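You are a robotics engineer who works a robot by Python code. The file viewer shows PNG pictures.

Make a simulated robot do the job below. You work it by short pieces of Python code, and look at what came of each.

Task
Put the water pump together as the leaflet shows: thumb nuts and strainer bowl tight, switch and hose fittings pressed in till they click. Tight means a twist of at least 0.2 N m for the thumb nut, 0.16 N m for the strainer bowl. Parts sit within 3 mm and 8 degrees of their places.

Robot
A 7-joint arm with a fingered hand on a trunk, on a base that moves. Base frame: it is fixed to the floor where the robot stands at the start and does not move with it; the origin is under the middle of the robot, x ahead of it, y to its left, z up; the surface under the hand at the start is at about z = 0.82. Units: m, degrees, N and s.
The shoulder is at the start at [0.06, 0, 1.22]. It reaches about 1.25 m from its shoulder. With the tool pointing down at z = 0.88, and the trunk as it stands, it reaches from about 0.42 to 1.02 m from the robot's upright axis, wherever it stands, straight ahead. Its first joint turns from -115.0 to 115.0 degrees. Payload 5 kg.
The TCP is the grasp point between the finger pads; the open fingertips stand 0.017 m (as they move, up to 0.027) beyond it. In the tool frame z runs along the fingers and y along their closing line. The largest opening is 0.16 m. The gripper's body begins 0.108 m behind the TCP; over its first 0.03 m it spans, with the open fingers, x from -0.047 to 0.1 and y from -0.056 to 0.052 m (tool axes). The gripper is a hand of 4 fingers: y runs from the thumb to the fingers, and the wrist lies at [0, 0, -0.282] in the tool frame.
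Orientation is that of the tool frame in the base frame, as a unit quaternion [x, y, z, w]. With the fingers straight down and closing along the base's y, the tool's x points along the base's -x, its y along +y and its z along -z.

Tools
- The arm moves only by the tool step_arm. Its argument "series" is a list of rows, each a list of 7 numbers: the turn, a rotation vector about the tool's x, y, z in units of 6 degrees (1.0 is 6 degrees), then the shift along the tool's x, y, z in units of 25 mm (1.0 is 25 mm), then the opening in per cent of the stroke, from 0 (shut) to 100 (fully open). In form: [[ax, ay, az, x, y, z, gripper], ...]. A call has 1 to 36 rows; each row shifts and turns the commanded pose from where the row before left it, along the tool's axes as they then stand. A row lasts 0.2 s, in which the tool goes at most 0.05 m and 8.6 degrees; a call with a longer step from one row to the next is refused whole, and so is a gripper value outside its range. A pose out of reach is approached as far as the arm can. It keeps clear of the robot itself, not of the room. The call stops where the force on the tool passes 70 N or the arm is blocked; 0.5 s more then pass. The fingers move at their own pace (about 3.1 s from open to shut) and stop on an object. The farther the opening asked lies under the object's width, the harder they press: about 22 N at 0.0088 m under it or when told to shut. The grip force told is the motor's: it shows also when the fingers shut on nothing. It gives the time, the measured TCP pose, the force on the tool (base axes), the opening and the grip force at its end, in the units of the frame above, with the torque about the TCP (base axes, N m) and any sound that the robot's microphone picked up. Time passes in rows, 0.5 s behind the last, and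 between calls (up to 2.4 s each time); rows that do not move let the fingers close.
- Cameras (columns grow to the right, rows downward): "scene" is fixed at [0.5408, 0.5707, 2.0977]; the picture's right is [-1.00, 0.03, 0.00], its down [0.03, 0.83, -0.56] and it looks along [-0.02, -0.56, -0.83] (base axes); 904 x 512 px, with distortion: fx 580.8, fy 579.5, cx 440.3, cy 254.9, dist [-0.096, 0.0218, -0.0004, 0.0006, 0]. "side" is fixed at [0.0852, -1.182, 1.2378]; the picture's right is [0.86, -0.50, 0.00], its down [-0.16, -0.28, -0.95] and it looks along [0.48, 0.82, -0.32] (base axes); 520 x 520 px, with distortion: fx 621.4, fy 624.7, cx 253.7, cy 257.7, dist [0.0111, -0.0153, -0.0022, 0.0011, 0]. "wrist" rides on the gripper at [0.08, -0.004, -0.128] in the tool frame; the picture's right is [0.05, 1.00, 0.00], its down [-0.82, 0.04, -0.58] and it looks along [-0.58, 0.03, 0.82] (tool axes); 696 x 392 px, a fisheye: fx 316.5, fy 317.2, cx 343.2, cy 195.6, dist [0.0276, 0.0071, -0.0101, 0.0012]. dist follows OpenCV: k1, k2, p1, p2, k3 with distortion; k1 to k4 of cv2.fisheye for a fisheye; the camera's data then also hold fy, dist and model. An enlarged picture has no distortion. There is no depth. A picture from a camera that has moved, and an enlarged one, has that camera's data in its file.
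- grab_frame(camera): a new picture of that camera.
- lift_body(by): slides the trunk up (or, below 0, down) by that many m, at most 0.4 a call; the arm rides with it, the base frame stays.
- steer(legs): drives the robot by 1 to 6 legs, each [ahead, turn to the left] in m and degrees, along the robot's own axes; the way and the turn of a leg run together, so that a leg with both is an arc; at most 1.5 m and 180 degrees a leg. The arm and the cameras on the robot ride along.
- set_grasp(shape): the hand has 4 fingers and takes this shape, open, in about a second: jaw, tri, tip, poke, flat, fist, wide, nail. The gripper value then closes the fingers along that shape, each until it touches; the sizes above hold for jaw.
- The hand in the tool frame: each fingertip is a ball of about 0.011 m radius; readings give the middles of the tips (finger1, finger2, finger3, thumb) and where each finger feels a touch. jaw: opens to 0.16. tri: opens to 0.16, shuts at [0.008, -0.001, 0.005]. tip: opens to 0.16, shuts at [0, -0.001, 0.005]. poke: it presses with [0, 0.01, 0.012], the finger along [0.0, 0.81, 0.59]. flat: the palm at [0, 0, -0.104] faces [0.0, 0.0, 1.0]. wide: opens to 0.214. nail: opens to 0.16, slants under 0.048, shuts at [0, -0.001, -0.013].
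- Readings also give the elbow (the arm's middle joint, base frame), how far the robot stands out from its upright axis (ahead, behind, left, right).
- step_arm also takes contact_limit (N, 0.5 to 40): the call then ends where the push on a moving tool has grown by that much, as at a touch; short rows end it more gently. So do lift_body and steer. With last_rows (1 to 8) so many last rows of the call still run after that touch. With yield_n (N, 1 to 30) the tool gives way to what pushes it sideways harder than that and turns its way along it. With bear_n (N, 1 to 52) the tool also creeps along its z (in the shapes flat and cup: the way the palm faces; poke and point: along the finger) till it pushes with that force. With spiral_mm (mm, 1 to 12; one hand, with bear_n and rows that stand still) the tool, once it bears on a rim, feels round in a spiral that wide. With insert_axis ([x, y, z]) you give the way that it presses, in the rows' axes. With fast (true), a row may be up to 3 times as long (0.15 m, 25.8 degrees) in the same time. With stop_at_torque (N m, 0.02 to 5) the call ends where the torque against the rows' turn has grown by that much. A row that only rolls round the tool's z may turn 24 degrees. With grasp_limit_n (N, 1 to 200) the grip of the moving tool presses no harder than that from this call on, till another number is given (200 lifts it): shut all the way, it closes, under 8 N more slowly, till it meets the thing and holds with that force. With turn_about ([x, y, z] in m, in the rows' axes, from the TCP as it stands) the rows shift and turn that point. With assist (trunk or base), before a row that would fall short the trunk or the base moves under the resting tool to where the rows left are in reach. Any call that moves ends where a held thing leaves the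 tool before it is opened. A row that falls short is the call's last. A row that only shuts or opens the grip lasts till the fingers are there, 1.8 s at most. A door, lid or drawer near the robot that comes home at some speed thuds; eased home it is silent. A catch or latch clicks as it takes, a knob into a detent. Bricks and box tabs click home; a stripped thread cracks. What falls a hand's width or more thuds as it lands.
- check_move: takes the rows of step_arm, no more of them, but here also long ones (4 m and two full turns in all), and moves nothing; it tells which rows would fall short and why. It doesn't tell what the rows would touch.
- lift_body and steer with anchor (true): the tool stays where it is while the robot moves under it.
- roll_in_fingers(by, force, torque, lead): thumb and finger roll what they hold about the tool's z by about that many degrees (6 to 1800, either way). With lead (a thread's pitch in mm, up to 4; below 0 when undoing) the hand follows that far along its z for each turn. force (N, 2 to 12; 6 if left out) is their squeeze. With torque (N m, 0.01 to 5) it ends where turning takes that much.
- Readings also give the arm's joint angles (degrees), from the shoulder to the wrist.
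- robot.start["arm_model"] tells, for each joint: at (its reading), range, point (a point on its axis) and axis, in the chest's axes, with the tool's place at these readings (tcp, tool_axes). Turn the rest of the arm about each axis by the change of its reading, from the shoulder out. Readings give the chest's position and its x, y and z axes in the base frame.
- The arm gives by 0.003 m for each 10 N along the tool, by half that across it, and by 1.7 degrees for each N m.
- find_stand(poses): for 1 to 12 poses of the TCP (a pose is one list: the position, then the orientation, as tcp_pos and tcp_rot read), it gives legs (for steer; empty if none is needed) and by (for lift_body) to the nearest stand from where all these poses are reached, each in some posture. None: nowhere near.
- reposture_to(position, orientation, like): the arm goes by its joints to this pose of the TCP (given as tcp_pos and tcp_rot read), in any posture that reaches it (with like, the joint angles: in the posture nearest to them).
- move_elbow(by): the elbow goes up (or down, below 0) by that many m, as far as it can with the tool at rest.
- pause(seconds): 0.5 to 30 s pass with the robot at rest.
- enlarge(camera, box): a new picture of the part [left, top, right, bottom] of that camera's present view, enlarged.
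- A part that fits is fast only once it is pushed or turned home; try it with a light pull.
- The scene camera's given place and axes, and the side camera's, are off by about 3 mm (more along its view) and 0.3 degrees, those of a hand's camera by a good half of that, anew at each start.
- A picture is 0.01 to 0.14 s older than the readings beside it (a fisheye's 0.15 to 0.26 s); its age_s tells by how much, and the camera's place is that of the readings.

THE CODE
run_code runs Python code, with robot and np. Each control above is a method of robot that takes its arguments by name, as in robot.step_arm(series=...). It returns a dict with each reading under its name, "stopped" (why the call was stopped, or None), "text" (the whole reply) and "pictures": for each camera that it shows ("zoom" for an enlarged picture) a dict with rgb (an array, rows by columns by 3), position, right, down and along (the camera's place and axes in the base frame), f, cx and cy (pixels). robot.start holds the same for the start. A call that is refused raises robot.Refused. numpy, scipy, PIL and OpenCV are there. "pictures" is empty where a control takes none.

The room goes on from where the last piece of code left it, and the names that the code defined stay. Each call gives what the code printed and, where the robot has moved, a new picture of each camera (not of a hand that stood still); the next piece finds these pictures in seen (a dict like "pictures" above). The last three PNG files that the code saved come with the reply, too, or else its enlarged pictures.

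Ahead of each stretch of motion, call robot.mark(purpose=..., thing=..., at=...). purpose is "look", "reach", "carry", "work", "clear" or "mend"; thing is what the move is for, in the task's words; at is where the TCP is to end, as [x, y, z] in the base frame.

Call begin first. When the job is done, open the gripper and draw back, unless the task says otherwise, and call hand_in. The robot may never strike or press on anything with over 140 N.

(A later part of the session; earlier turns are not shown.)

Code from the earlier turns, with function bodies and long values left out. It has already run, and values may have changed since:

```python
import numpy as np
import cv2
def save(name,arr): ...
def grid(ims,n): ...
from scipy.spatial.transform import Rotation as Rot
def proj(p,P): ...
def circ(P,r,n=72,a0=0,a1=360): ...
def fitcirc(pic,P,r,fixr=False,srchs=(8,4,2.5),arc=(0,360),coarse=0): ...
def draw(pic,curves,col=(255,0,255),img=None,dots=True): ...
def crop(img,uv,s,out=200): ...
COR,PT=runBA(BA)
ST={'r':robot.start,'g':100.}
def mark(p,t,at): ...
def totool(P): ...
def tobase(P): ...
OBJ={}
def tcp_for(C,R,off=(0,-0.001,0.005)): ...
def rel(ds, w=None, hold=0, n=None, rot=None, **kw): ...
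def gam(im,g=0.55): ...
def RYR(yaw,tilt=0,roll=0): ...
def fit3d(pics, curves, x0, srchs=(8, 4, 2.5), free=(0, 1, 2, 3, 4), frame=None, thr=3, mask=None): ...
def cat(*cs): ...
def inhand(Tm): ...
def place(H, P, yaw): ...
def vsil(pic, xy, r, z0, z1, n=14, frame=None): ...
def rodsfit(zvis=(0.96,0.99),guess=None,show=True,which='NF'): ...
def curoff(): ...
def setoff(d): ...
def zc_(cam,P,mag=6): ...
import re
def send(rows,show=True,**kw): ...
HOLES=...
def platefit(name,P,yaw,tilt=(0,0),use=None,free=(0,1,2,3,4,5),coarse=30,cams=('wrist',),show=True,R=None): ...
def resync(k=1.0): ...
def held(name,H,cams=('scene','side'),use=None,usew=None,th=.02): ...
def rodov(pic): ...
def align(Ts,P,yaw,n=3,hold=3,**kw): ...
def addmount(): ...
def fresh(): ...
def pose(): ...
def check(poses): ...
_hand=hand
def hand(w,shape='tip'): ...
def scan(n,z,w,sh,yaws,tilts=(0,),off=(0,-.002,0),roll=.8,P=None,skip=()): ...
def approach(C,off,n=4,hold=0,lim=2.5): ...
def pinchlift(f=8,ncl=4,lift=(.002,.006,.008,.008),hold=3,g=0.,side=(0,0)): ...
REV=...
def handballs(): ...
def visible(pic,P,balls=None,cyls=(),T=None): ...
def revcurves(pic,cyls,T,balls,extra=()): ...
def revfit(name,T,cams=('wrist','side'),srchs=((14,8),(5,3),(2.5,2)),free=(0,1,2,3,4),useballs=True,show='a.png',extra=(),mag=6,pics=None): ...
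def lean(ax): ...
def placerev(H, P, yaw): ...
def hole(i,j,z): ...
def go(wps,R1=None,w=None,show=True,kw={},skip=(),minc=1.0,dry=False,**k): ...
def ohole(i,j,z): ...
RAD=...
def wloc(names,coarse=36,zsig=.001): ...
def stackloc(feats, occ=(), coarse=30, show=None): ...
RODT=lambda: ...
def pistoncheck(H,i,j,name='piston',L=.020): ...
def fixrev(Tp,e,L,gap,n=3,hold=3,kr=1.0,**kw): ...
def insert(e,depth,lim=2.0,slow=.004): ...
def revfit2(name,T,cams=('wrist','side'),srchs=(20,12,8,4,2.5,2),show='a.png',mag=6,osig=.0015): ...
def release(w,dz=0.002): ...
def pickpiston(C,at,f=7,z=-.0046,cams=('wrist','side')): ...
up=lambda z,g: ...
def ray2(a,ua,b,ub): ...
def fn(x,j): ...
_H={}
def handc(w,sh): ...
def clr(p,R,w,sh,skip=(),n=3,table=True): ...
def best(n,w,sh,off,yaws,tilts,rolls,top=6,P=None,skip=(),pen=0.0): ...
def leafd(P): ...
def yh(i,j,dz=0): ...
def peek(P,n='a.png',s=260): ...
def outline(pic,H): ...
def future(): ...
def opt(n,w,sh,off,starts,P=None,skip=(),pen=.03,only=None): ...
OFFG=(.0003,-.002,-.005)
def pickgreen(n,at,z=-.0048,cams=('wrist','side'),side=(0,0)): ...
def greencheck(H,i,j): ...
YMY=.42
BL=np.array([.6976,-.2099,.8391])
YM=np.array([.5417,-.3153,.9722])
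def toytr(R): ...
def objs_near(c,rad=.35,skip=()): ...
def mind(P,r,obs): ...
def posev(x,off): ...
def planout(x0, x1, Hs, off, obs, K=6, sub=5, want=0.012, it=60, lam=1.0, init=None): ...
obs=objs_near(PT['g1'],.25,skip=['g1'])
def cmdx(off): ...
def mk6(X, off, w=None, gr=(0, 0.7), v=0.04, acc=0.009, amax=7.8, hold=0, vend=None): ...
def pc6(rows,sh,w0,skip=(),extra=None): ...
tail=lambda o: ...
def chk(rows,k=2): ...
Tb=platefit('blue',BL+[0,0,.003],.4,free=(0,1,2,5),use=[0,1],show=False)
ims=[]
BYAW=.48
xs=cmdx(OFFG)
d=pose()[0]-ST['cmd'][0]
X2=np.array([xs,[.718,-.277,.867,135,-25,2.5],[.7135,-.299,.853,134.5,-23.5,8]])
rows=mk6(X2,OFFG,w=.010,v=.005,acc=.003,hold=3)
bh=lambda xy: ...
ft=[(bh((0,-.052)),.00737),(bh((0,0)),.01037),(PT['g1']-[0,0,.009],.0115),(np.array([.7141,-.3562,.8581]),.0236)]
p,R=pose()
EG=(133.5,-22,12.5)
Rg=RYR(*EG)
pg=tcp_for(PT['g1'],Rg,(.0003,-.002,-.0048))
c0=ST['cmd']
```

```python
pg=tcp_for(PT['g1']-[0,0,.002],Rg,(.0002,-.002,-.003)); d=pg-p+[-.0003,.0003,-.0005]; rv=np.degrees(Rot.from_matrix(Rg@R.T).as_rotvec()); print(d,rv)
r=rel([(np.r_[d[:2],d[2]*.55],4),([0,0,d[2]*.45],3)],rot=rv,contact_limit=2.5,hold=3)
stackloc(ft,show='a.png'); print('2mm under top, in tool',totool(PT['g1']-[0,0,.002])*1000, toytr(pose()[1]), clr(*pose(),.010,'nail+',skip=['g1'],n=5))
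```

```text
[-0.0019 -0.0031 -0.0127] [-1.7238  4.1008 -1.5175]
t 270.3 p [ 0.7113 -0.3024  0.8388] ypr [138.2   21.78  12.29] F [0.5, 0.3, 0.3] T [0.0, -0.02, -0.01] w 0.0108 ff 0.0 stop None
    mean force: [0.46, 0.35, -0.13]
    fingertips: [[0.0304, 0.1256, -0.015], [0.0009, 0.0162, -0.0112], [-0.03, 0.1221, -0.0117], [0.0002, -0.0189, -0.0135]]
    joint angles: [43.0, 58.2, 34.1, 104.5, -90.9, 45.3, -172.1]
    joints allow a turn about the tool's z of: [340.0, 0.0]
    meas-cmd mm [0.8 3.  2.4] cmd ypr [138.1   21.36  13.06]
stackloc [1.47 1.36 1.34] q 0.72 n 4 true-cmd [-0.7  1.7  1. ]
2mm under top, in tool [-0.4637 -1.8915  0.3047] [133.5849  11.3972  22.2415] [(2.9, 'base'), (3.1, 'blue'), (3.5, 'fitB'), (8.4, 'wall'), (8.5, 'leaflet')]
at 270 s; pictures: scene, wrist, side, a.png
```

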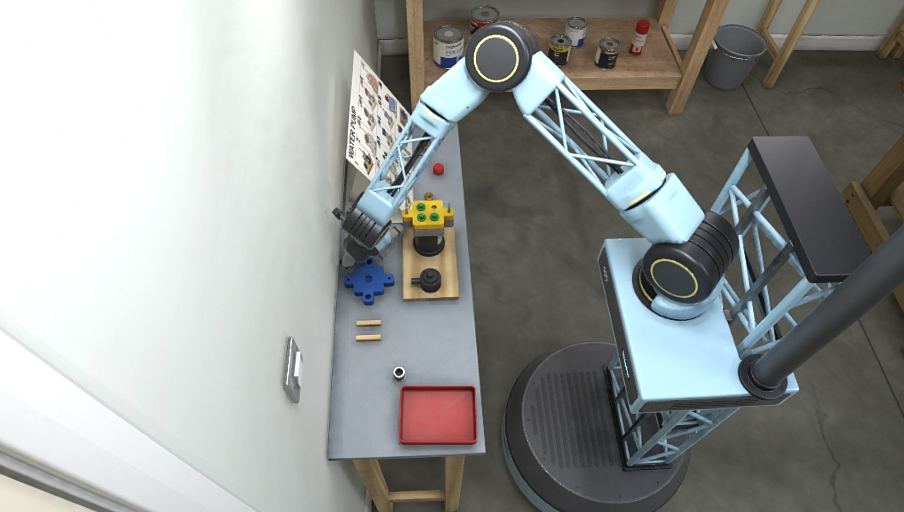

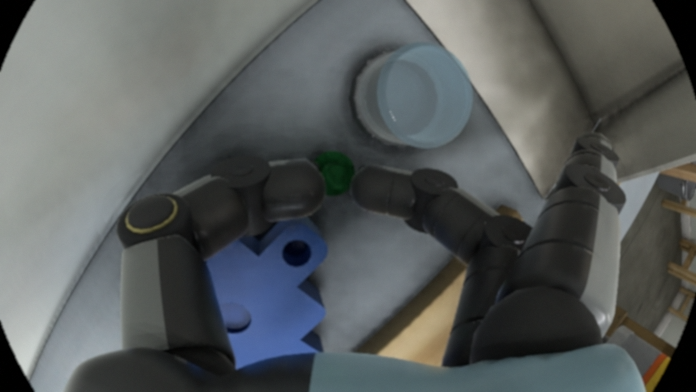

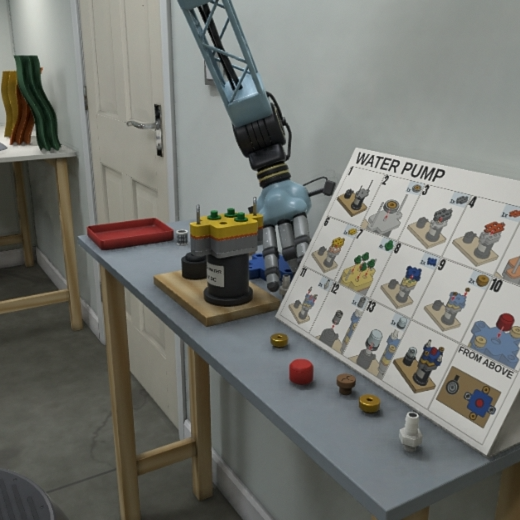

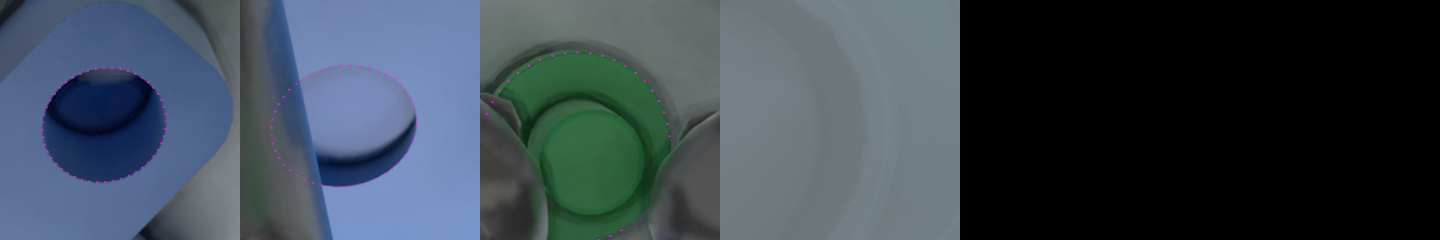

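```python
p,R=pose(); Rg=RYR(133.5,-22,12.2); pg=tcp_for(PT['g1']-[0,0,.002],Rg,(.0002,-.002,-.003)); d=(pg-p)*.9; rv=np.degrees(Rot.from_matrix(Rg@R.T).as_rotvec()); print(d,rv)
r=rel([(d,3)],rot=rv,contact_limit=2.5,hold=3)
stackloc(ft,show='a.png'); print('2mm under top, in tool',totool(PT['g1']-[0,0,.002])*1000, toytr(pose()[1]), clr(*pose(),.010,'nail+',skip=['g1'],n=5))
def withpart(Hh,top,ax,cyls):
    ex=[]
    for r_,z0,z1 in cyls:
        for z in np.linspace(z0,z1,2):
            for a in np.arange(0,6.28,.785):
                u=np.cross(ax,[1,0,0]); u/=np.linalg.norm(u); v=np.cross(ax,u); ex.append(np.r_[top+ax*z+(r_-.0005)*(u*np.cos(a)+v*np.sin(a)),.0005])
    return np.vstack([Hh,ex])
Hs=withpart(hand(.005,'nail+'),totool(PT['g1']),pose()[1].T@[0,0,1],REV['green'][1:])
x0=np.r_[PT['g1'],133.5,-22,12.2]; x1=np.array([.675,-.20,1.0,110,-14,8])
X,T=planout(x0,x1,Hs,OFFG,obs,K=6,sub=4,it=20,init=np.array([x0,[.717,-.29,.868,135,-24,6],[.715,-.245,.885,133,-24,6],[.713,-.209,.922,133,-23,7],[.699,-.203,.952,125,-19,9],[.683,-.207,.974,116,-16,8],x1])); print(np.round(X,3))
for x in T[:12]: p_,R_=posev(x,OFFG); print(np.round(x,3),round(mind(Hs[:,:3]@R_.T+p_,Hs[:,3],obs).min()*1000,1),clr(p_,R_,.005,'nail+',skip=['g1'],n=2))
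```

```text
[-0.0001 -0.0009 -0.0029] [-0.3817  0.7448 -0.1343]
t 271.7 p [ 0.7142 -0.3043  0.8366] ypr [138.58  21.68  13.03] F [-0.4, -0.8, -0.7] T [-0.01, 0.01, -0.02] w 0.0108 ff 0.0 stop None
    mean force: [-0.1, -0.24, -0.47]
    fingertips: [[0.0304, 0.1256, -0.015], [0.0009, 0.0162, -0.0112], [-0.03, 0.1221, -0.0117], [0.0002, -0.0189, -0.0135]]
    joint angles: [41.1, 57.8, 31.8, 103.9, -89.4, 44.3, -172.6]
    joints allow a turn about the tool's z of: [360.0, 0.0]
    meas-cmd mm [3.8 2.  3.1] cmd ypr [138.27  21.06  13.9 ]
stackloc [3.26 0.52 1.36] q 0.74 n 4 true-cmd [0.6 1.5 1.7]
2mm under top, in tool [-1.0466 -1.4012 -2.2587] [133.6953  12.0897  22.1956] [(3.1, 'fitB'), (3.2, 'base'), (3.5, 'blue'), (5.9, 'wall'), (8.7, 'bowl')]
[[  0.711  -0.302   0.839 133.5   -22.     12.2  ]
 [  0.712  -0.29    0.861 133.749 -23.093   6.332]
 [  0.714  -0.242   0.882 128.726 -24.453   5.53 ]
 [  0.714  -0.21    0.923 134.394 -22.882   7.112]
 [  0.699  -0.203   0.952 124.662 -19.038   9.005]
 [  0.683  -0.207   0.974 116.079 -15.994   8.006]
 [  0.675  -0.2     1.    110.    -14.      8.   ]]
[  0.711  -0.302   0.839 133.5   -22.     12.2  ] -1.3 [(2.3, 'base'), (2.8, 'blue')]
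[  0.712  -0.306   0.847 135.727 -22.029  10.092] 6.5 [(6.5, 'base'), (7.0, 'bowl')]
[  0.712  -0.304   0.853 136.193 -22.262   8.443] 7.3 [(7.3, 'fitB'), (7.7, 'leaflet')]
[  0.712  -0.298   0.857 135.374 -22.638   7.205] 4.6 [(4.6, 'fitB'), (6.2, 'leaflet')]
[  0.712  -0.29    0.861 133.749 -23.093   6.332] 2.6 [(2.6, 'fitB'), (4.0, 'flange')]
[  0.713  -0.279   0.865 131.795 -23.564   5.776] 5.1 [(5.1, 'flange'), (5.4, 'fitB')]
[  0.713  -0.266   0.869 129.988 -23.99    5.489] 9.1 [(9.1, 'motor'), (9.9, 'flange')]
[  0.713  -0.254   0.875 128.806 -24.307   5.422] 8.7 [(8.7, 'motor'), (10.0, 'wall')]
[  0.714  -0.242   0.882 128.726 -24.453   5.53 ] 9.3 [(9.3, 'wall'), (12.3, 'motor')]
[  0.714  -0.231   0.891 129.998 -24.377   5.769] 9.6 [(9.6, 'wall'), (17.2, 'motor')]
[  0.715  -0.223   0.902 131.96  -24.082   6.121] 10.6 [(10.6, 'wall'), (14.6, 'flange')]
[  0.715  -0.215   0.913 133.722 -23.579   6.573] 12.0 [(12.0, 'wall'), (13.7, 'flange')]
at 272 s; pictures: scene, wrist, side, a.png
```

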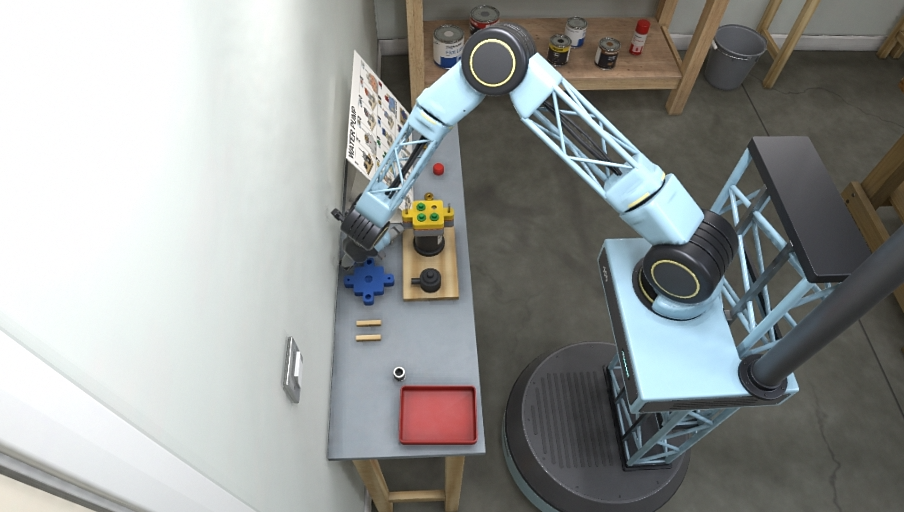

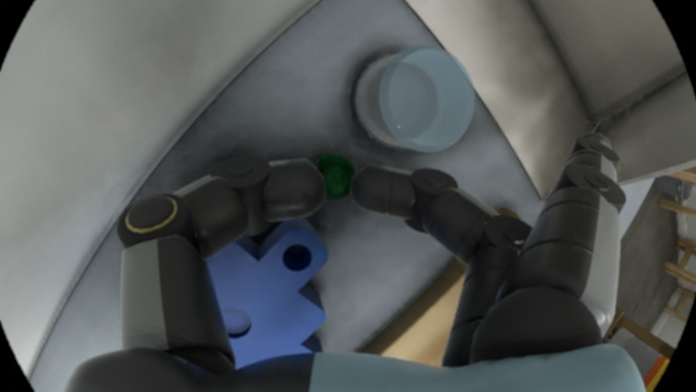

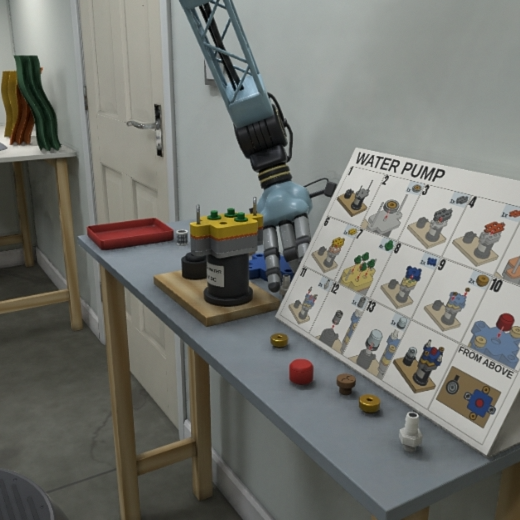

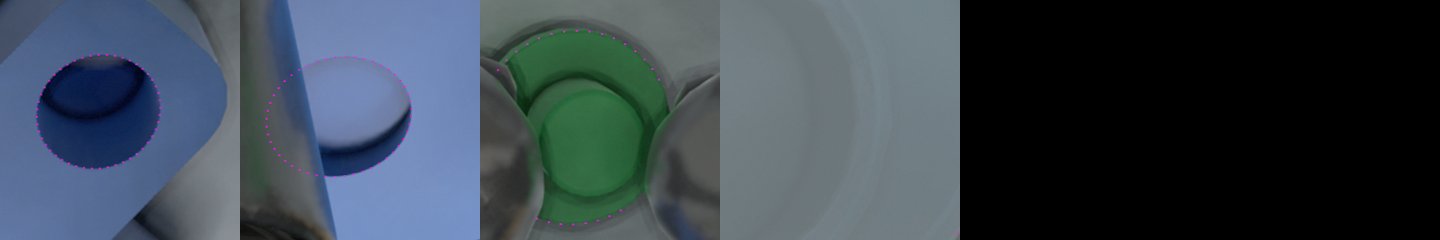

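```python
mark('carry','green valve',yh(-1,-1,.008))
g=.4; R=ST['cmd'][1]; up=lambda z,rx=0: [rx/6,0,0]+[float(v) for v in R.T@np.array([0,0,z])/.025]+[g]
p_,R_=ST['cmd']; rv=np.degrees(Rot.from_matrix(RYR(133.7,-22,12).T@RYR(135,-22,9.5)).as_rotvec()); print(rv)
rows=[[0,0,0,-.0009/.025,.0004/.025,.0008/.025,ST['g']],[0,0,0,0,0,.00003/.025,g]]+[up(-.00003)]*4+[up(.002),up(.004)]
for z in(.005,.004): a=up(z); a[:3]=[float(v) for v in rv/2/6]; rows.append(a)
r=send(rows+[up(0)]*3,grasp_limit_n=7)
H=revfit2('green',(tobase([0.0005,-.002,-.0045]),np.eye(3)),cams=('wrist',))
```

```text
[ 2.7963  0.2425 -0.2478]
t 274.2 p [ 0.7113 -0.3048  0.8393] ypr [138.66  21.65  13.29] F [-0.6, 0.0, 1.2] T [-0.11, 0.2, 0.02] w 0.0042 ff 6.8 stop None
    fingertips: [[0.0307, 0.1053, 0.0003], [-0.0002, 0.0128, -0.0105], [-0.0294, 0.0983, 0.0028], [0.0001, -0.0153, -0.0127]]
    touch: [-, [-0.002, 0.0055, -0.0027], [-0.0368, 0.1061, 0.0093], [-0.003, -0.0069, -0.0029]]
    joint angles: [42.3, 58.1, 33.4, 104.2, -90.1, 45.7, -172.9]
    out of reach, approached as far as the arm can: row 8 (row 8: joint 7 at its end (1 is at the shoulder); short by 0.003 m and 0.0 degrees)
    joints allow a turn about the tool's z of: [340.0, 0.0]
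    meas-cmd mm [ 1.8  1.6 -8.1] cmd ypr [138.58  21.24  11.22]
green in tool [ 3.8 -2.1 -8.6] lean [10.75  0.72] off [0. 0. 0.] q 0.98
at 274 s; pictures: scene, wrist, side, a.png
```

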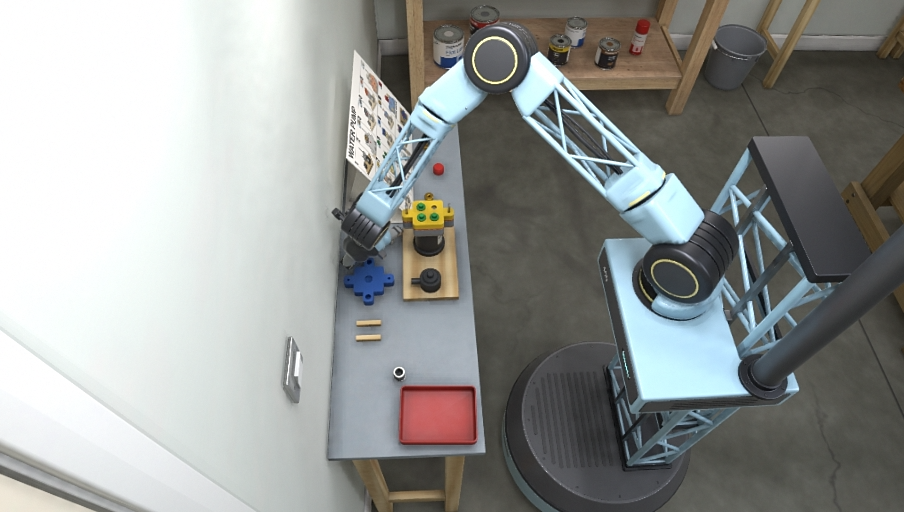

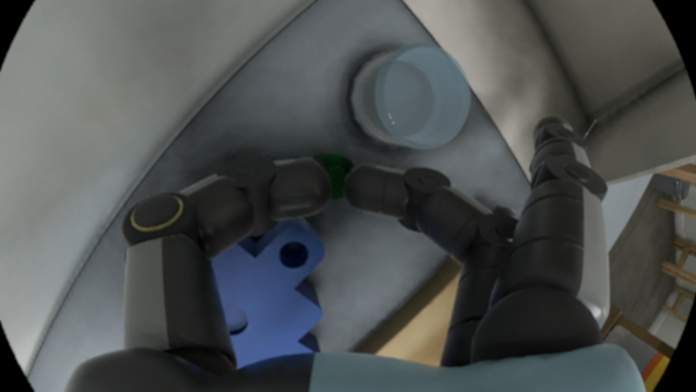

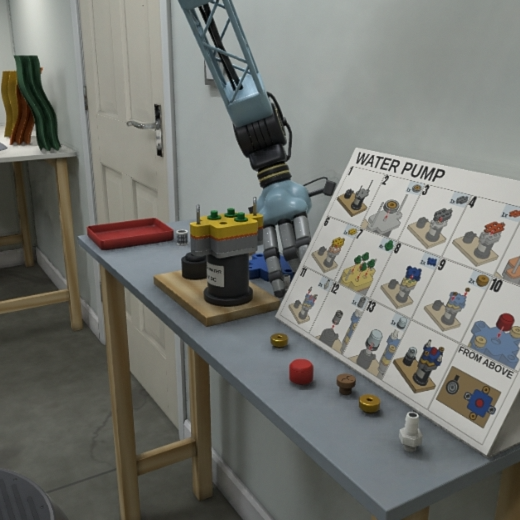

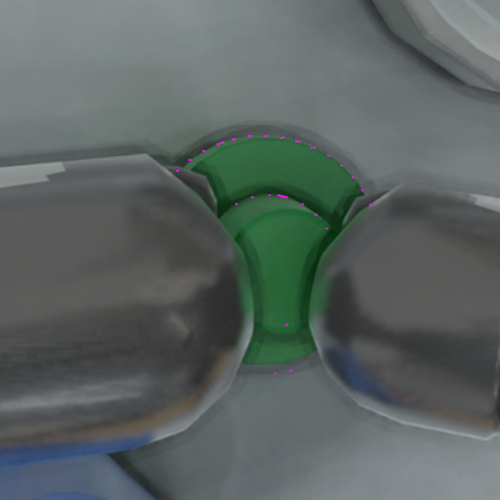

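```python
print(r['text']); 
c=robot.check_move(series=[[0,0,0,0,0,0,.4]]); print(c['text'])
tips=np.array(eval(re.search(r'frame\): (\[\[.*\]\])',c['text']).group(1))); ft_=np.array(r['fingertips'])
p,R=pose(); print((tips-ft_@R.T).mean(0),p,r['tcp_pos'])
stackloc([ft[0],ft[1],ft[3]],show='b.png'); print(pose()[0],toytr(pose()[1]))
```

```text
clock: 274.2
tcp_pos: [0.7104, -0.3053, 0.8378]
tcp_rot: [0.905, -0.364, 0.134, 0.172]
force: [-0.6, 0.0, 1.2]
ft_torque: [-0.11, 0.2, 0.02]
grip_width: 0.0042
finger_force: 6.8
shape: nail
fingertips: [[0.0307, 0.1053, 0.0003], [-0.0002, 0.0128, -0.0105], [-0.0294, 0.0983, 0.0028], [0.0001, -0.0153, -0.0127]]
touch: [-, [-0.002, 0.0055, -0.0027], [-0.0368, 0.1061, 0.0093], [-0.003, -0.0069, -0.0029]]
joint angles: [42.3, 58.1, 33.4, 104.2, -90.1, 45.7, -172.9]
elbow: [0.4042, -0.2819, 1.4538]
out of reach, approached as far as the arm can: row 8 (row 8: joint 7 at its end (1 is at the shoulder); short by 0.003 m and 0.0 degrees)
joints allow a turn about the tool's z of: [340.0, 0.0]
trunk travel left (down, up): [-0.576, 0.414]
robot x, y, heading: [-0.0013, -0.0015, -0.2]
stands out: [0.779, 0.31, 0.35, 0.412]
chest position: [0.0003, 0.0003, 1.2212]
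chest axes: [[1.0, 0.0, 0.0], [0.0, 1.0, 0.0], [0.0, 0.0, 1.0]]
every row is in reach
fingertips at the last pose, as now bent (base frame): [[0.656, -0.393, 0.871], [0.7, -0.309, 0.85], [0.62, -0.353, 0.844], [0.719, -0.289, 0.845]]
[ 0.7097 -0.304   0.8371] [ 0.7113 -0.3048  0.8393] [0.7104, -0.3053, 0.8378]
stackloc [2.07 0.53 2.04] q 0.69 n 3 true-cmd [ -0.2   1.1 -10.2]
[ 0.7093 -0.3054  0.8372] [133.6763  12.3371  22.1928]
at 274 s; pictures: scene, wrist, side, b.png
```

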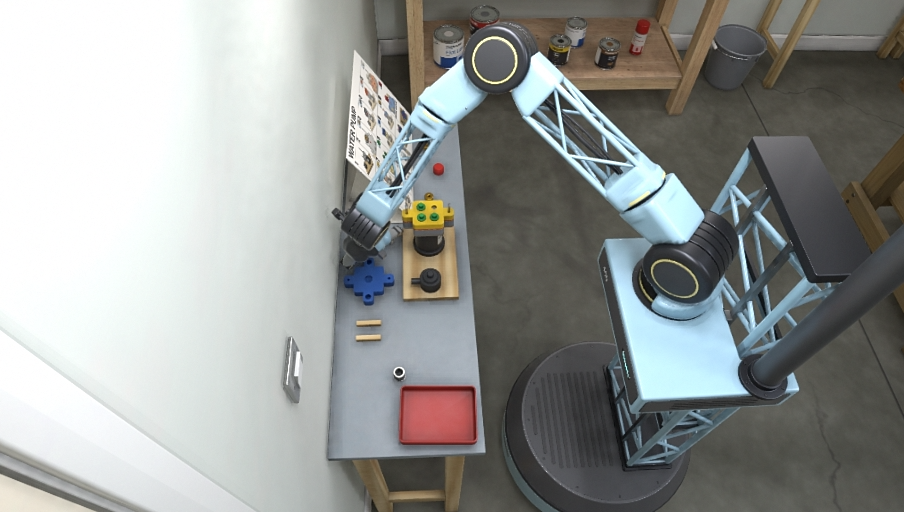

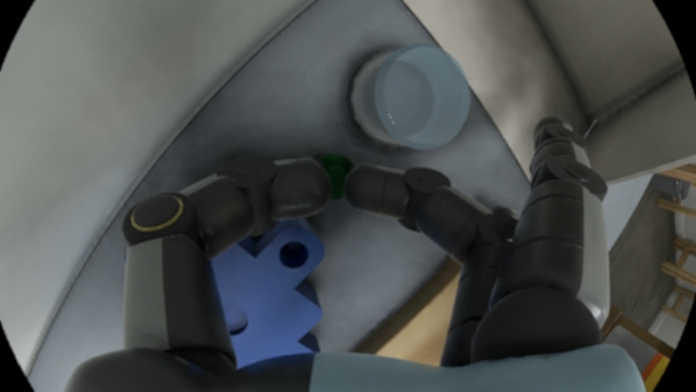

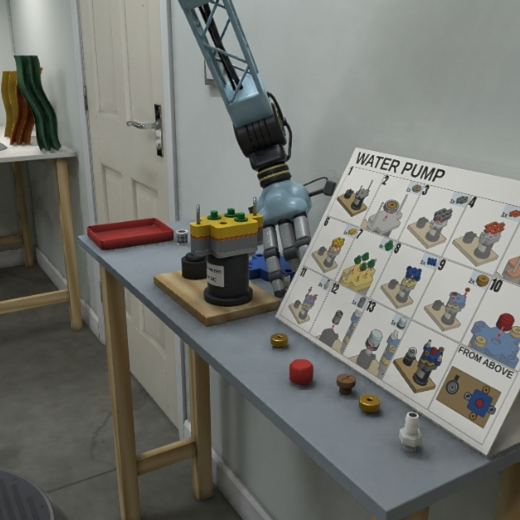

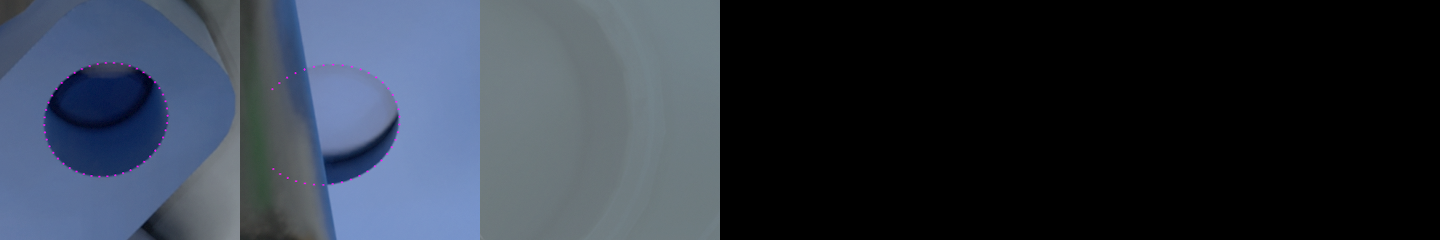

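```python
def cmdpos():
    c=robot.check_move(series=[[0,0,0,0,0,0,ST['g']]]); tips=np.array(eval(re.search(r'frame\): (\[\[.*\]\])',c['text']).group(1)))
    return (tips-np.array(ST['r']['fingertips'])@ST['cmd'][1].T).mean(0)
Rc=ST['cmd'][1]@Rot.from_rotvec(-np.radians(rv)).as_matrix(); ST['cmd']=(ST['cmd'][0],Rc); ST['cmd']=(cmdpos(),Rc); print(ST['cmd'][0],toytr(Rc))
def handT(w,sh='nail'):
    A=hand(w,sh+'+'); B=_hand(w,sh); keep=~((np.abs(np.abs(B[:,0])-.03)<.005)&(B[:,1]>.02)&(B[:,2]>-.12))
    return np.vstack([B[keep],A[len(B):]])
_H[(.005,'nailT+')]=handT(.005); _H[(.004,'nailT+')]=handT(.004)
Hs=withpart(handT(.005),np.array([.0005,-.002,-.0045]),pose()[1].T@[0,0,1],REV['green'][1:])
xs=cmdx(OFFG); print(xs)
x1=np.array([.675,-.20,1.0,105,-18,10])
X,T=planout(xs,x1,Hs,OFFG,obs,K=6,sub=4,it=20,init=np.array([xs,[.711,-.295,.872,131,-23,8],[.713,-.245,.89,128,-24,6],[.711,-.209,.922,127,-23,7],[.699,-.203,.952,121,-20,9],[.683,-.207,.974,113,-19,9],x1])); print(np.round(X,3))
for x in T[:14]: p_,R_=posev(x,OFFG); print(np.round(x,3),round(mind(Hs[:,:3]@R_.T+p_,Hs[:,3],obs).min()*1000,1),clr(p_,R_,.005,'nailT+',skip=['g1'],n=3))
```

```text
[ 0.7098 -0.3044  0.8366] [133.1835  12.9549  21.6376]
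[  0.7109  -0.3011   0.8408 133.1835 -21.6376  12.9549]
[[  0.711  -0.301   0.841 133.183 -21.638  12.955]
 [  0.713  -0.292   0.865 128.367 -23.357   8.039]
 [  0.713  -0.243   0.887 128.383 -24.189   5.712]
 [  0.709  -0.21    0.923 127.759 -23.157   6.866]
 [  0.699  -0.203   0.952 120.907 -19.985   9.006]
 [  0.683  -0.207   0.974 113.024 -19.003   9.001]
 [  0.675  -0.2     1.    105.    -18.     10.   ]]
[  0.711  -0.301   0.841 133.183 -21.638  12.955] 1.3 [(2.9, 'blue'), (3.6, 'base'), (4.1, 'fitB')]
[  0.711  -0.306   0.849 131.275 -22.111  11.573] 6.3 [(6.3, 'base'), (7.3, 'wall'), (8.0, 'fitB')]
[  0.712  -0.306   0.855 129.884 -22.563  10.276] 9.2 [(9.2, 'wall'), (9.3, 'base'), (9.4, 'flange')]
[  0.712  -0.3     0.861 128.939 -22.982   9.089] 7.0 [(7.0, 'flange'), (7.6, 'fitB'), (8.6, 'wall')]
[  0.713  -0.292   0.865 128.367 -23.357   8.039] 6.0 [(6.0, 'flange'), (6.3, 'fitB'), (7.7, 'grey')]
[  0.713  -0.281   0.87  128.098 -23.676   7.15 ] 7.1 [(7.1, 'flange'), (8.5, 'wall'), (9.3, 'fitB')]
[  0.713  -0.268   0.875 128.058 -23.929   6.449] 8.8 [(8.8, 'wall'), (10.7, 'flange'), (14.1, 'grey')]
[  0.713  -0.255   0.88  128.177 -24.104   5.961] 9.3 [(9.3, 'wall'), (15.5, 'flange'), (18.9, 'grey')]
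[  0.713  -0.243   0.887 128.383 -24.189   5.712] 9.9 [(9.9, 'wall'), (19.8, 'flange'), (23.0, 'grey')]
[  0.712  -0.232   0.895 128.59  -24.17    5.715] 10.5 [(10.5, 'wall'), (21.6, 'flange'), (22.9, 'grey')]
[  0.711  -0.223   0.904 128.658 -24.016   5.939] 11.0 [(11.0, 'wall'), (22.7, 'flange'), (23.3, 'grey')]
[  0.71   -0.215   0.914 128.432 -23.69    6.337] 11.4 [(11.4, 'wall'), (21.7, 'flange'), (22.8, 'grey')]
[  0.709  -0.21    0.923 127.759 -23.157   6.866] 11.5 [(11.5, 'wall'), (21.3, 'grey'), (21.5, 'flange')]
[  0.707  -0.206   0.931 126.537 -22.41    7.475] 11.3 [(11.3, 'wall'), (20.2, 'yellow'), (20.2, 'orange')]
at 274 s; pictures: scene, wrist, side
```

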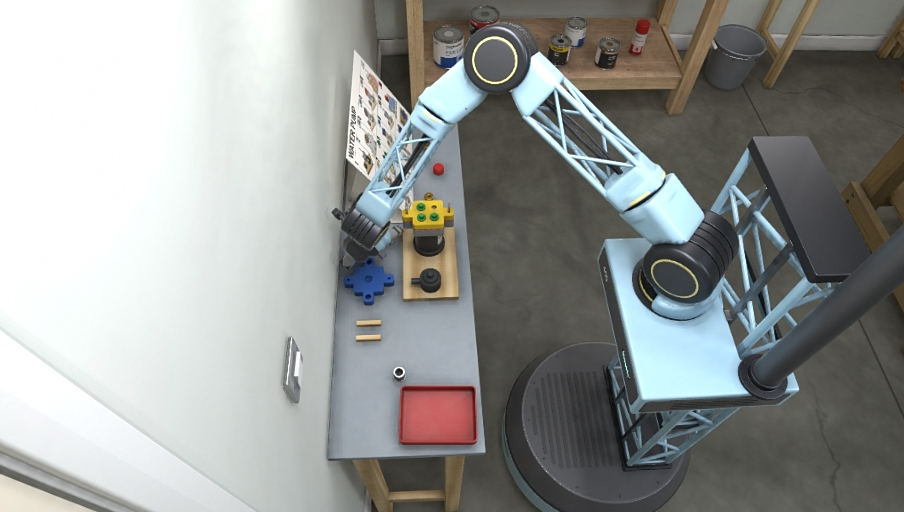

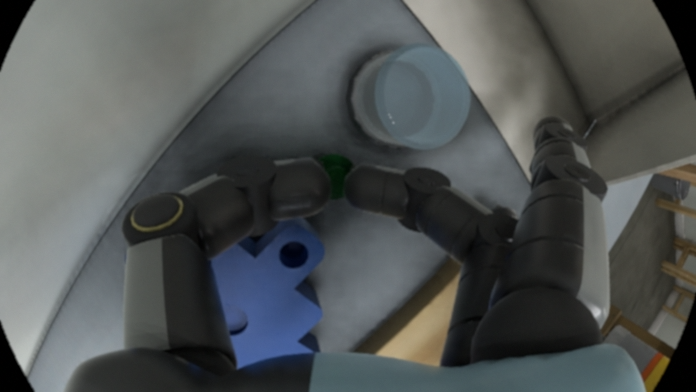

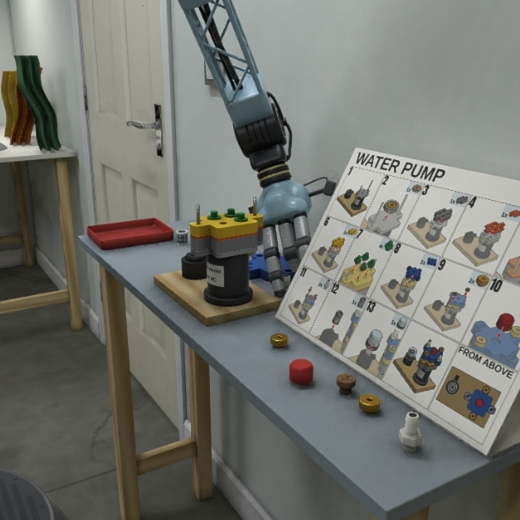

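```python
X2=np.array([xs,[.7115,-.3045,.854,130.3,-22.5,10.5],[.713,-.292,.866,128.4,-23.4,8],[.712,-.255,.881,128,-24,6],[.708,-.213,.918,126,-23,7.5],[.699,-.203,.952,121,-22,10]])
rows=mk6(X2,OFFG,v=.010,acc=.002,hold=3); print(len(rows),pc6(rows,'nailT+',.005,skip=['g1'])); t=robot.check_move(series=rows)['text']; print(t)
if t.startswith('every row'):
    r=send(rows)
    H=revfit2('green',(tobase([0.0005,-.002,-.0045]),pose()[1]@RYR(133.7,-22.2,12.3).T),cams=('wrist','side'))
```

```text
23 [(3.9, 'base', 0), (4.0, 'blue', 0), (4.6, 'fitB', 0), (4.9, 'wall', 0), (5.7, 'flange', 5), (7.5, 'grey', 4)]
every row is in reach
fingertips at the last pose, as now bent (base frame): [[0.623, -0.282, 0.976], [0.683, -0.208, 0.96], [0.597, -0.234, 0.949], [0.707, -0.193, 0.957]]
t 278.9 p [ 0.695  -0.2062  0.9471] ypr [125.03  22.12   9.75] F [0.0, -0.5, 0.1] T [0.0, -0.01, -0.03] w 0.004 ff 6.6 stop None
    mean force: [0.17, 0.15, 0.18]
    fingertips: [[0.0296, 0.0991, 0.0033], [-0.0002, 0.0128, -0.0105], [-0.0293, 0.0943, 0.004], [0.0001, -0.0153, -0.0127]]
    touch: [-, [-0.0011, 0.0064, -0.0028], -, [-0.0027, -0.0063, -0.0024]]
    joint angles: [40.1, 47.9, 41.4, 110.2, -76.7, 53.5, -162.9]
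    joints allow a turn about the tool's z of: [360.0, -10.0]
    meas-cmd mm [-2.4 -0.4 -0.5] cmd ypr [125.01  21.65  10.77]
green in tool [ 1.3 -0.9 -5.5] lean [-2.63 -1.68] off [ 0.3 -4.   3.2] q 0.93
at 279 s; pictures: scene, wrist, side, a.png
```

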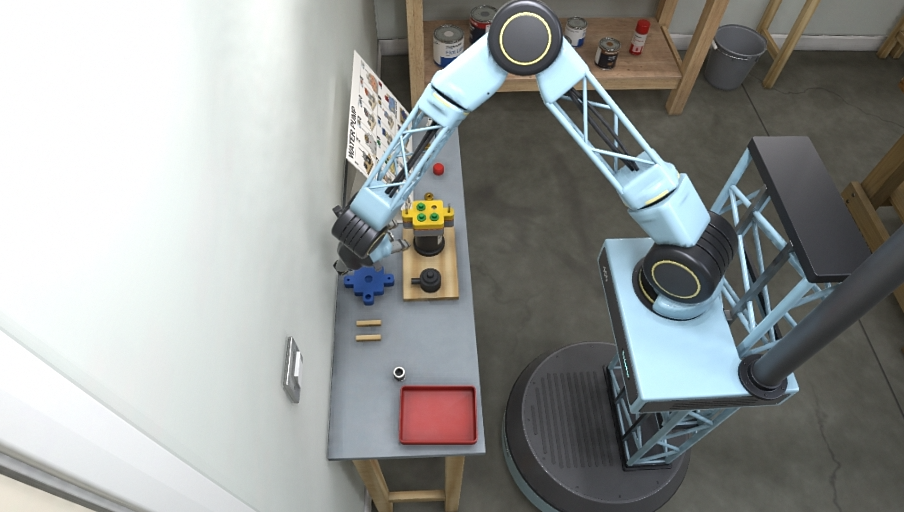

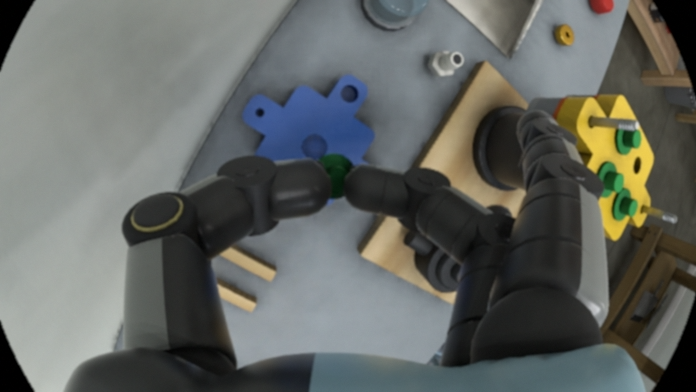

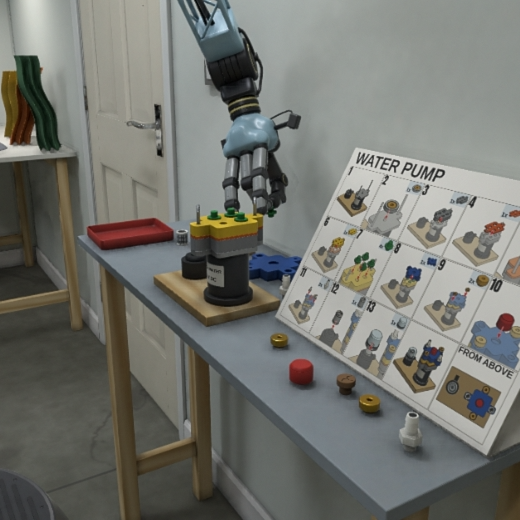

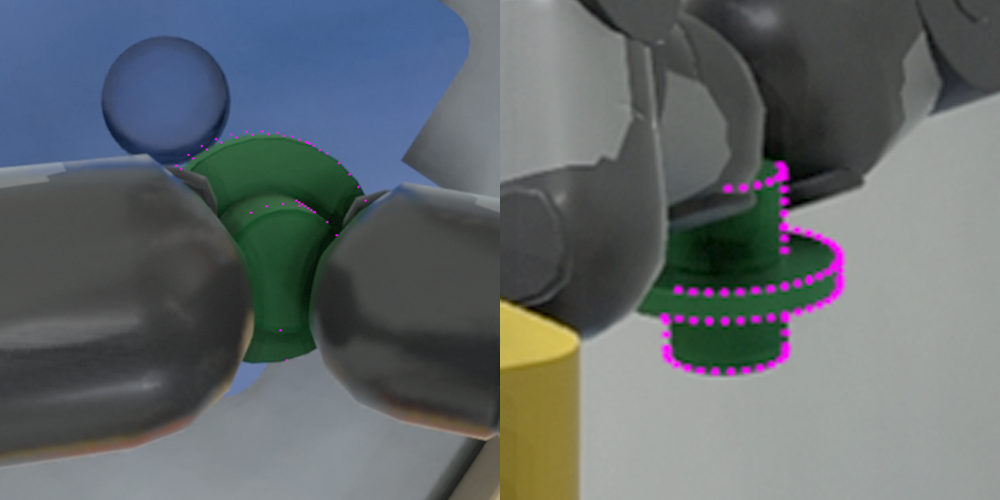

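```python
OBJ['g1']=[]
ax0=RYR(133.7,-22.2,12.3).T@[0,0,1]; print(ax0,H[1][:,2])
H=(np.array([.0005,-.001,-.0046]),H[1])
for y in(-30,-15,0,10,20,27,35,45,60,90):
    R=RYR(y,-22.2,12.3); R=lean(R@H[1][:,2]).T@R; p=yh(-1,-1,.012)-R@H[0]; print(y,np.round(toytr(R),1),clr(p,R,.005,'nailT+',n=4))
```

```text
[ 0.3692  0.213  -0.9046] [ 0.3738  0.2104 -0.9033]
-30 [-30.1  12.1  22.5] [(4.2, 'yellow'), (10.2, 'v1m'), (10.4, 'v11'), (10.7, 'vm1')]
-15 [-15.1  12.1  22.5] [(4.2, 'yellow'), (7.6, 'vm1'), (11.2, 'v11'), (12.9, 'v1m')]
0 [-0.1 12.1 22.5] [(4.2, 'yellow'), (5.4, 'vm1'), (12.0, 'v1m'), (15.1, 'v11')]
10 [ 9.9 12.1 22.5] [(4.1, 'yellow'), (4.8, 'vm1'), (9.8, 'v1m'), (19.1, 'v11')]
20 [19.9 12.1 22.5] [(4.1, 'yellow'), (4.8, 'vm1'), (7.6, 'v1m'), (18.8, 'rodN')]
27 [26.9 12.1 22.5] [(4.0, 'yellow'), (5.2, 'vm1'), (6.1, 'v1m'), (14.9, 'rodN')]
35 [34.9 12.1 22.5] [(2.8, 'yellow'), (3.4, 'v1m'), (6.0, 'vm1'), (10.3, 'rodN')]
45 [44.9 12.1 22.5] [(-0.5, 'v1m'), (2.2, 'yellow'), (4.7, 'rodN'), (7.4, 'vm1')]
60 [59.9 12.1 22.5] [(-6.4, 'v1m'), (-2.9, 'rodN'), (2.2, 'yellow'), (10.1, 'vm1')]
90 [89.9 12.1 22.5] [(-10.7, 'rodF'), (-8.7, 'rodN'), (-8.1, 'v1m'), (2.2, 'yellow')]
at 279 s; pictures: none, as the robot has not moved
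```

```python
xs=cmdx(H[0]); tg=yh(-1,-1,.019+.005)
X2=np.array([xs,[.675,-.20,1.01,105,-22,11],[.60,-.26,1.055,58,-22.3,12],[tg[0]+.005,tg[1]+.008,1.035,22,-22.4,12.1],np.r_[tg,20,-22.4,12.1]])
rows=mk6(X2,H[0],v=.035,acc=.008,hold=3); print(len(rows),pc6(rows,'nailT+',.005)); t=robot.check_move(series=rows)['text']; print(t)
if t.startswith('every row'):
    r=send(rows); Tp,e=greencheck(H,-1,-1)
```

```text
21 [(12.7, 'wall', 7), (13.7, 'v1m', 17), (15.3, 'vm1', 17), (16.1, 'yellow', 17), (21.1, 'rodN', 17), (26.8, 'orange', 0)]
every row is in reach
fingertips at the last pose, as now bent (base frame): [[0.461, -0.252, 1.017], [0.522, -0.32, 1.002], [0.513, -0.232, 0.994], [0.532, -0.346, 0.998]]
t 283.2 p [ 0.5238 -0.3325  0.9896] ypr [25.31 20.96 12.48] F [0.2, -0.7, 0.0] T [-0.01, 0.01, 0.03] w 0.004 ff 6.9 stop None
    mean force: [0.03, 0.07, -0.3]
    fingertips: [[0.0296, 0.0991, 0.0033], [-0.0002, 0.0128, -0.0105], [-0.0293, 0.0943, 0.004], [0.0004, -0.0145, -0.0141]]
    touch: [-, [-0.0011, 0.0056, -0.003], -, [-0.0031, -0.0067, -0.0018]]
    joint angles: [54.2, 44.1, 32.0, 101.7, -31.8, 68.0, -118.7]
    joints allow a turn about the tool's z of: [360.0, -80.0]
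    meas-cmd mm [-0.1 -2.4 -2.5] cmd ypr [24.94 21.88 13.05]
Traceback (most recent call last):
  File "code81", line 22, in stackloc
    T,y,q,ims=fit3d(pics,cur,np.r_[D[sc_.argmax()],0,0,0],srchs=(5,3,2),free=(0,1,2),thr=1.2)
              ~~~~~^^^^^^^^^^^^^^^^^^^^^^^^^^^^^^^^^^^^^^^^^^^^^^^^^^^^^^^^^^^^^^^^^^^^^^^^^^
  File "code38", line 9, in fit3d
    x,q=fitmodel(pics,fn,x0[free],srchs,thr=thr)
        ~~~~~~~~^^^^^^^^^^^^^^^^^^^^^^^^^^^^^^^^
  File "code7", line 32, in fitmodel
    r=least_squares(res,x,loss='cauchy',f_scale=max(fscale,s/5),x_scale=1e-3); x=r.x
  File "code7", line 31, in res
    return np.concatenate([((proj(pic,fn(x,j)[0])-o[0])*o[1]).sum(1)*o[2] for j,(pic,o) in enumerate(zip(pics,obs))])
           ~~~~~~~~~~~~~~^^^^^^^^^^^^^^^^^^^^^^^^^^^^^^^^^^^^^^^^^^^^^^^^^^^^^^^^^^^^^^^^^^^^^^^^^^^^^^^^^^^^^^^^^^^^
ValueError: need at least one array to concatenate
at 283 s; pictures: scene, wrist, side, 1133_zoom.png, 1134_zoom.png, 1135_zoom.png
```

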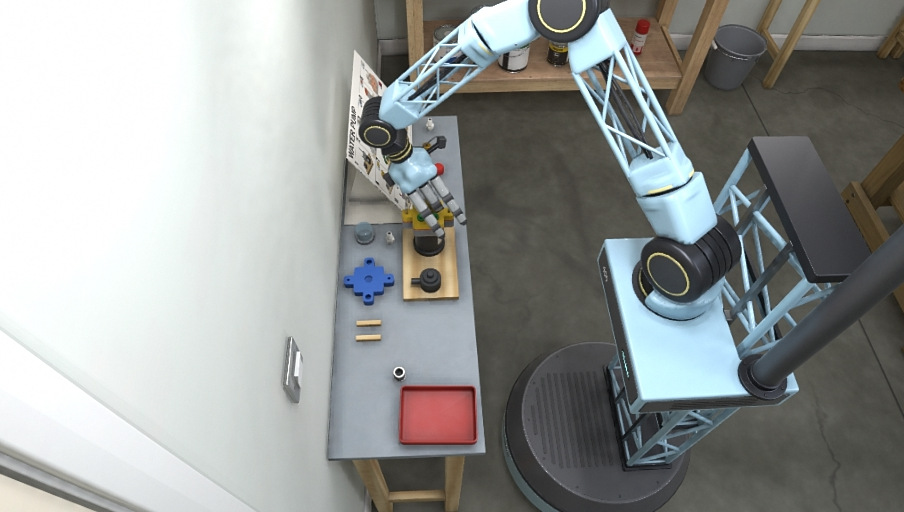

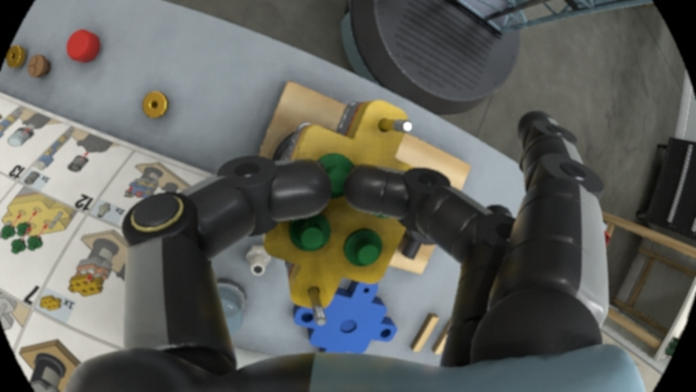

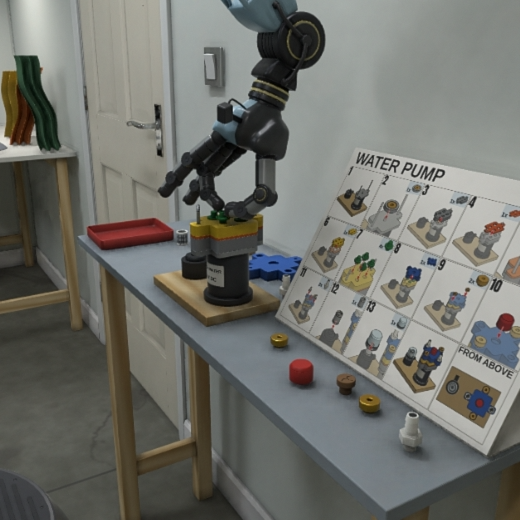

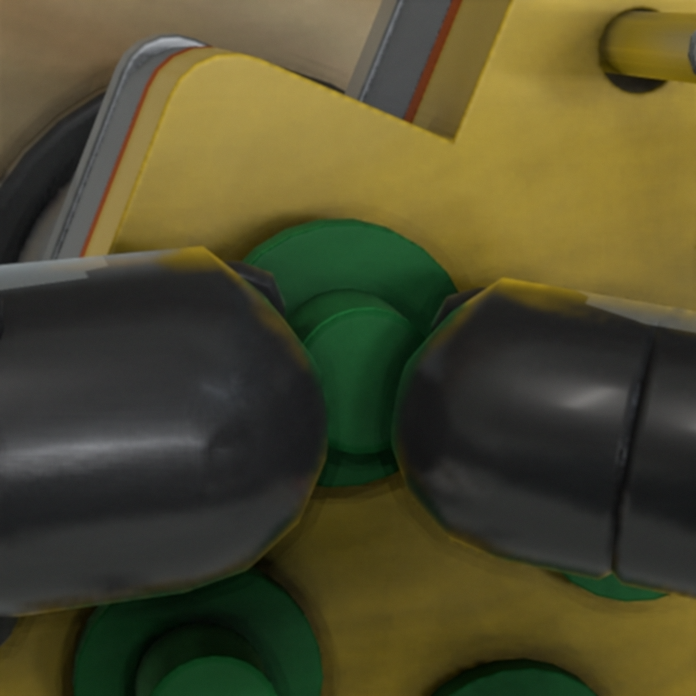

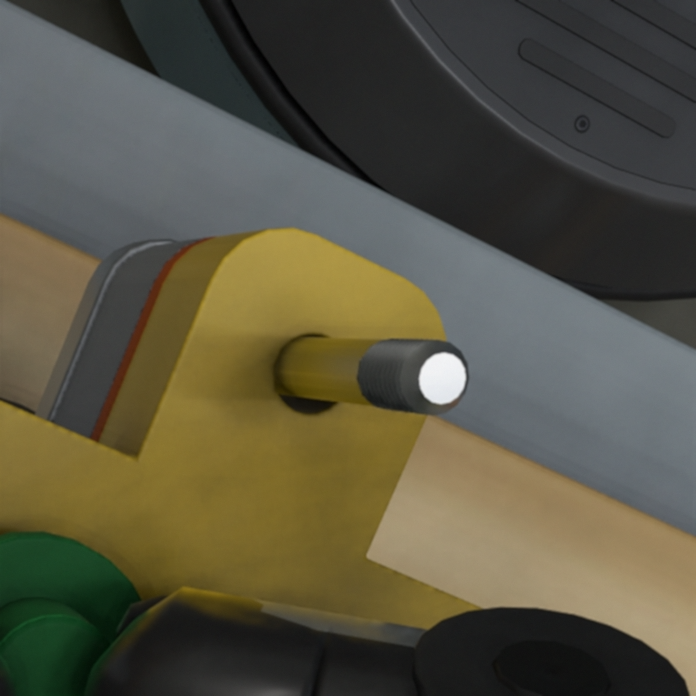

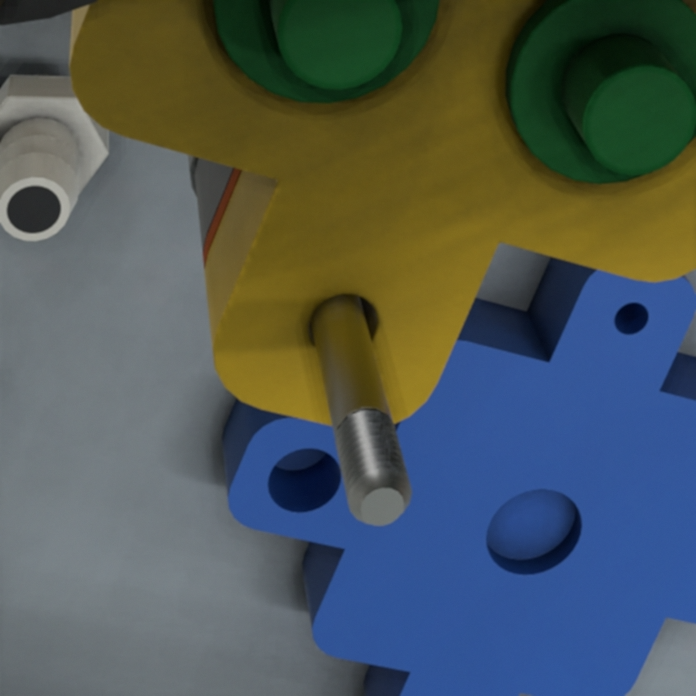

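```python
def outline_pts(cross=False,step=.002):
    P=[];T=[]
    def seg(a,b):
        a=np.array(a);b=np.array(b);n=max(2,int(np.linalg.norm(b-a)/step))
        for t in np.linspace(.08,.92,n): P.append(np.r_[a+(b-a)*t,0]); T.append(np.r_[(b-a)/np.linalg.norm(b-a),0])
    for sx in(-1,1):
        seg((sx*.064,-.005),(sx*.064,.005))
        for sy in(-1,1):
            seg((sx*.039,sy*.013),(sx*.056,sy*.013)); seg((sx*.038,sy*.014),(sx*.038,sy*.030))
            if not cross: seg((0,sy*.038),(sx*.030,sy*.038))
            else: seg((sx*.014,sy*.038),(sx*.030,sy*.038)); seg((sx*.013,sy*.039),(sx*.013,sy*.057))
    return np.array(P),np.array(T)
stackloc(RODT(),show=None)
OP,OT_=outline_pts(); Ry_=Rot.from_euler('z',YMY,degrees=True).as_matrix(); balls=handballs(); pics=[];cur=[]
for c_ in([-.045,-.01,0],[.045,-.015,0],[.03,.025,0]):
    pic=zc_('wrist',YM+c_); W=OP@Ry_.T+YM; uv=proj(pic,W); ok=(uv>15).all(1)&(uv<680).all(1)&visible(pic,W,balls); pics.append(pic); cur.append((OP[ok],OT_[ok]))
Ty,y,q,ims=fit3d(pics,cur,np.r_[YM,0,0,np.radians(YMY)],srchs=(10,6,3,2),free=(0,1,5),thr=1.2); print(y[:3]-YM,np.degrees(y[5]),q)
save('b.png',np.hstack([cv2.resize(gam(i,.7),(450,450)) for i in ims]))
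p,R=pose(); Tp=revfit('green',(p+R@H[0],R@H[1]),srchs=((10,6),(4,3),(2.5,2))); e=Tp[0]-Tp[1][:,2]*.019-yh(-1,-1); print('foot-hole',e*1000)
```

```text
stackloc [ 0.76 -0.49  1.89] q 0.94 n 2 true-cmd [-0.9 -1.9 -4.4]
[-0.0002 -0.0002  0.    ] 0.44593215873907494 0.7254901960784313
green top [ 0.5247 -0.333   0.9923] lean xy deg [0.26 0.54] q 0.81 views 2 in tool [ 0.7 -0.5 -4.9]
foot-hole [-1.2421 -1.7159  1.1229]
at 283 s; pictures: b.png, a.png
```

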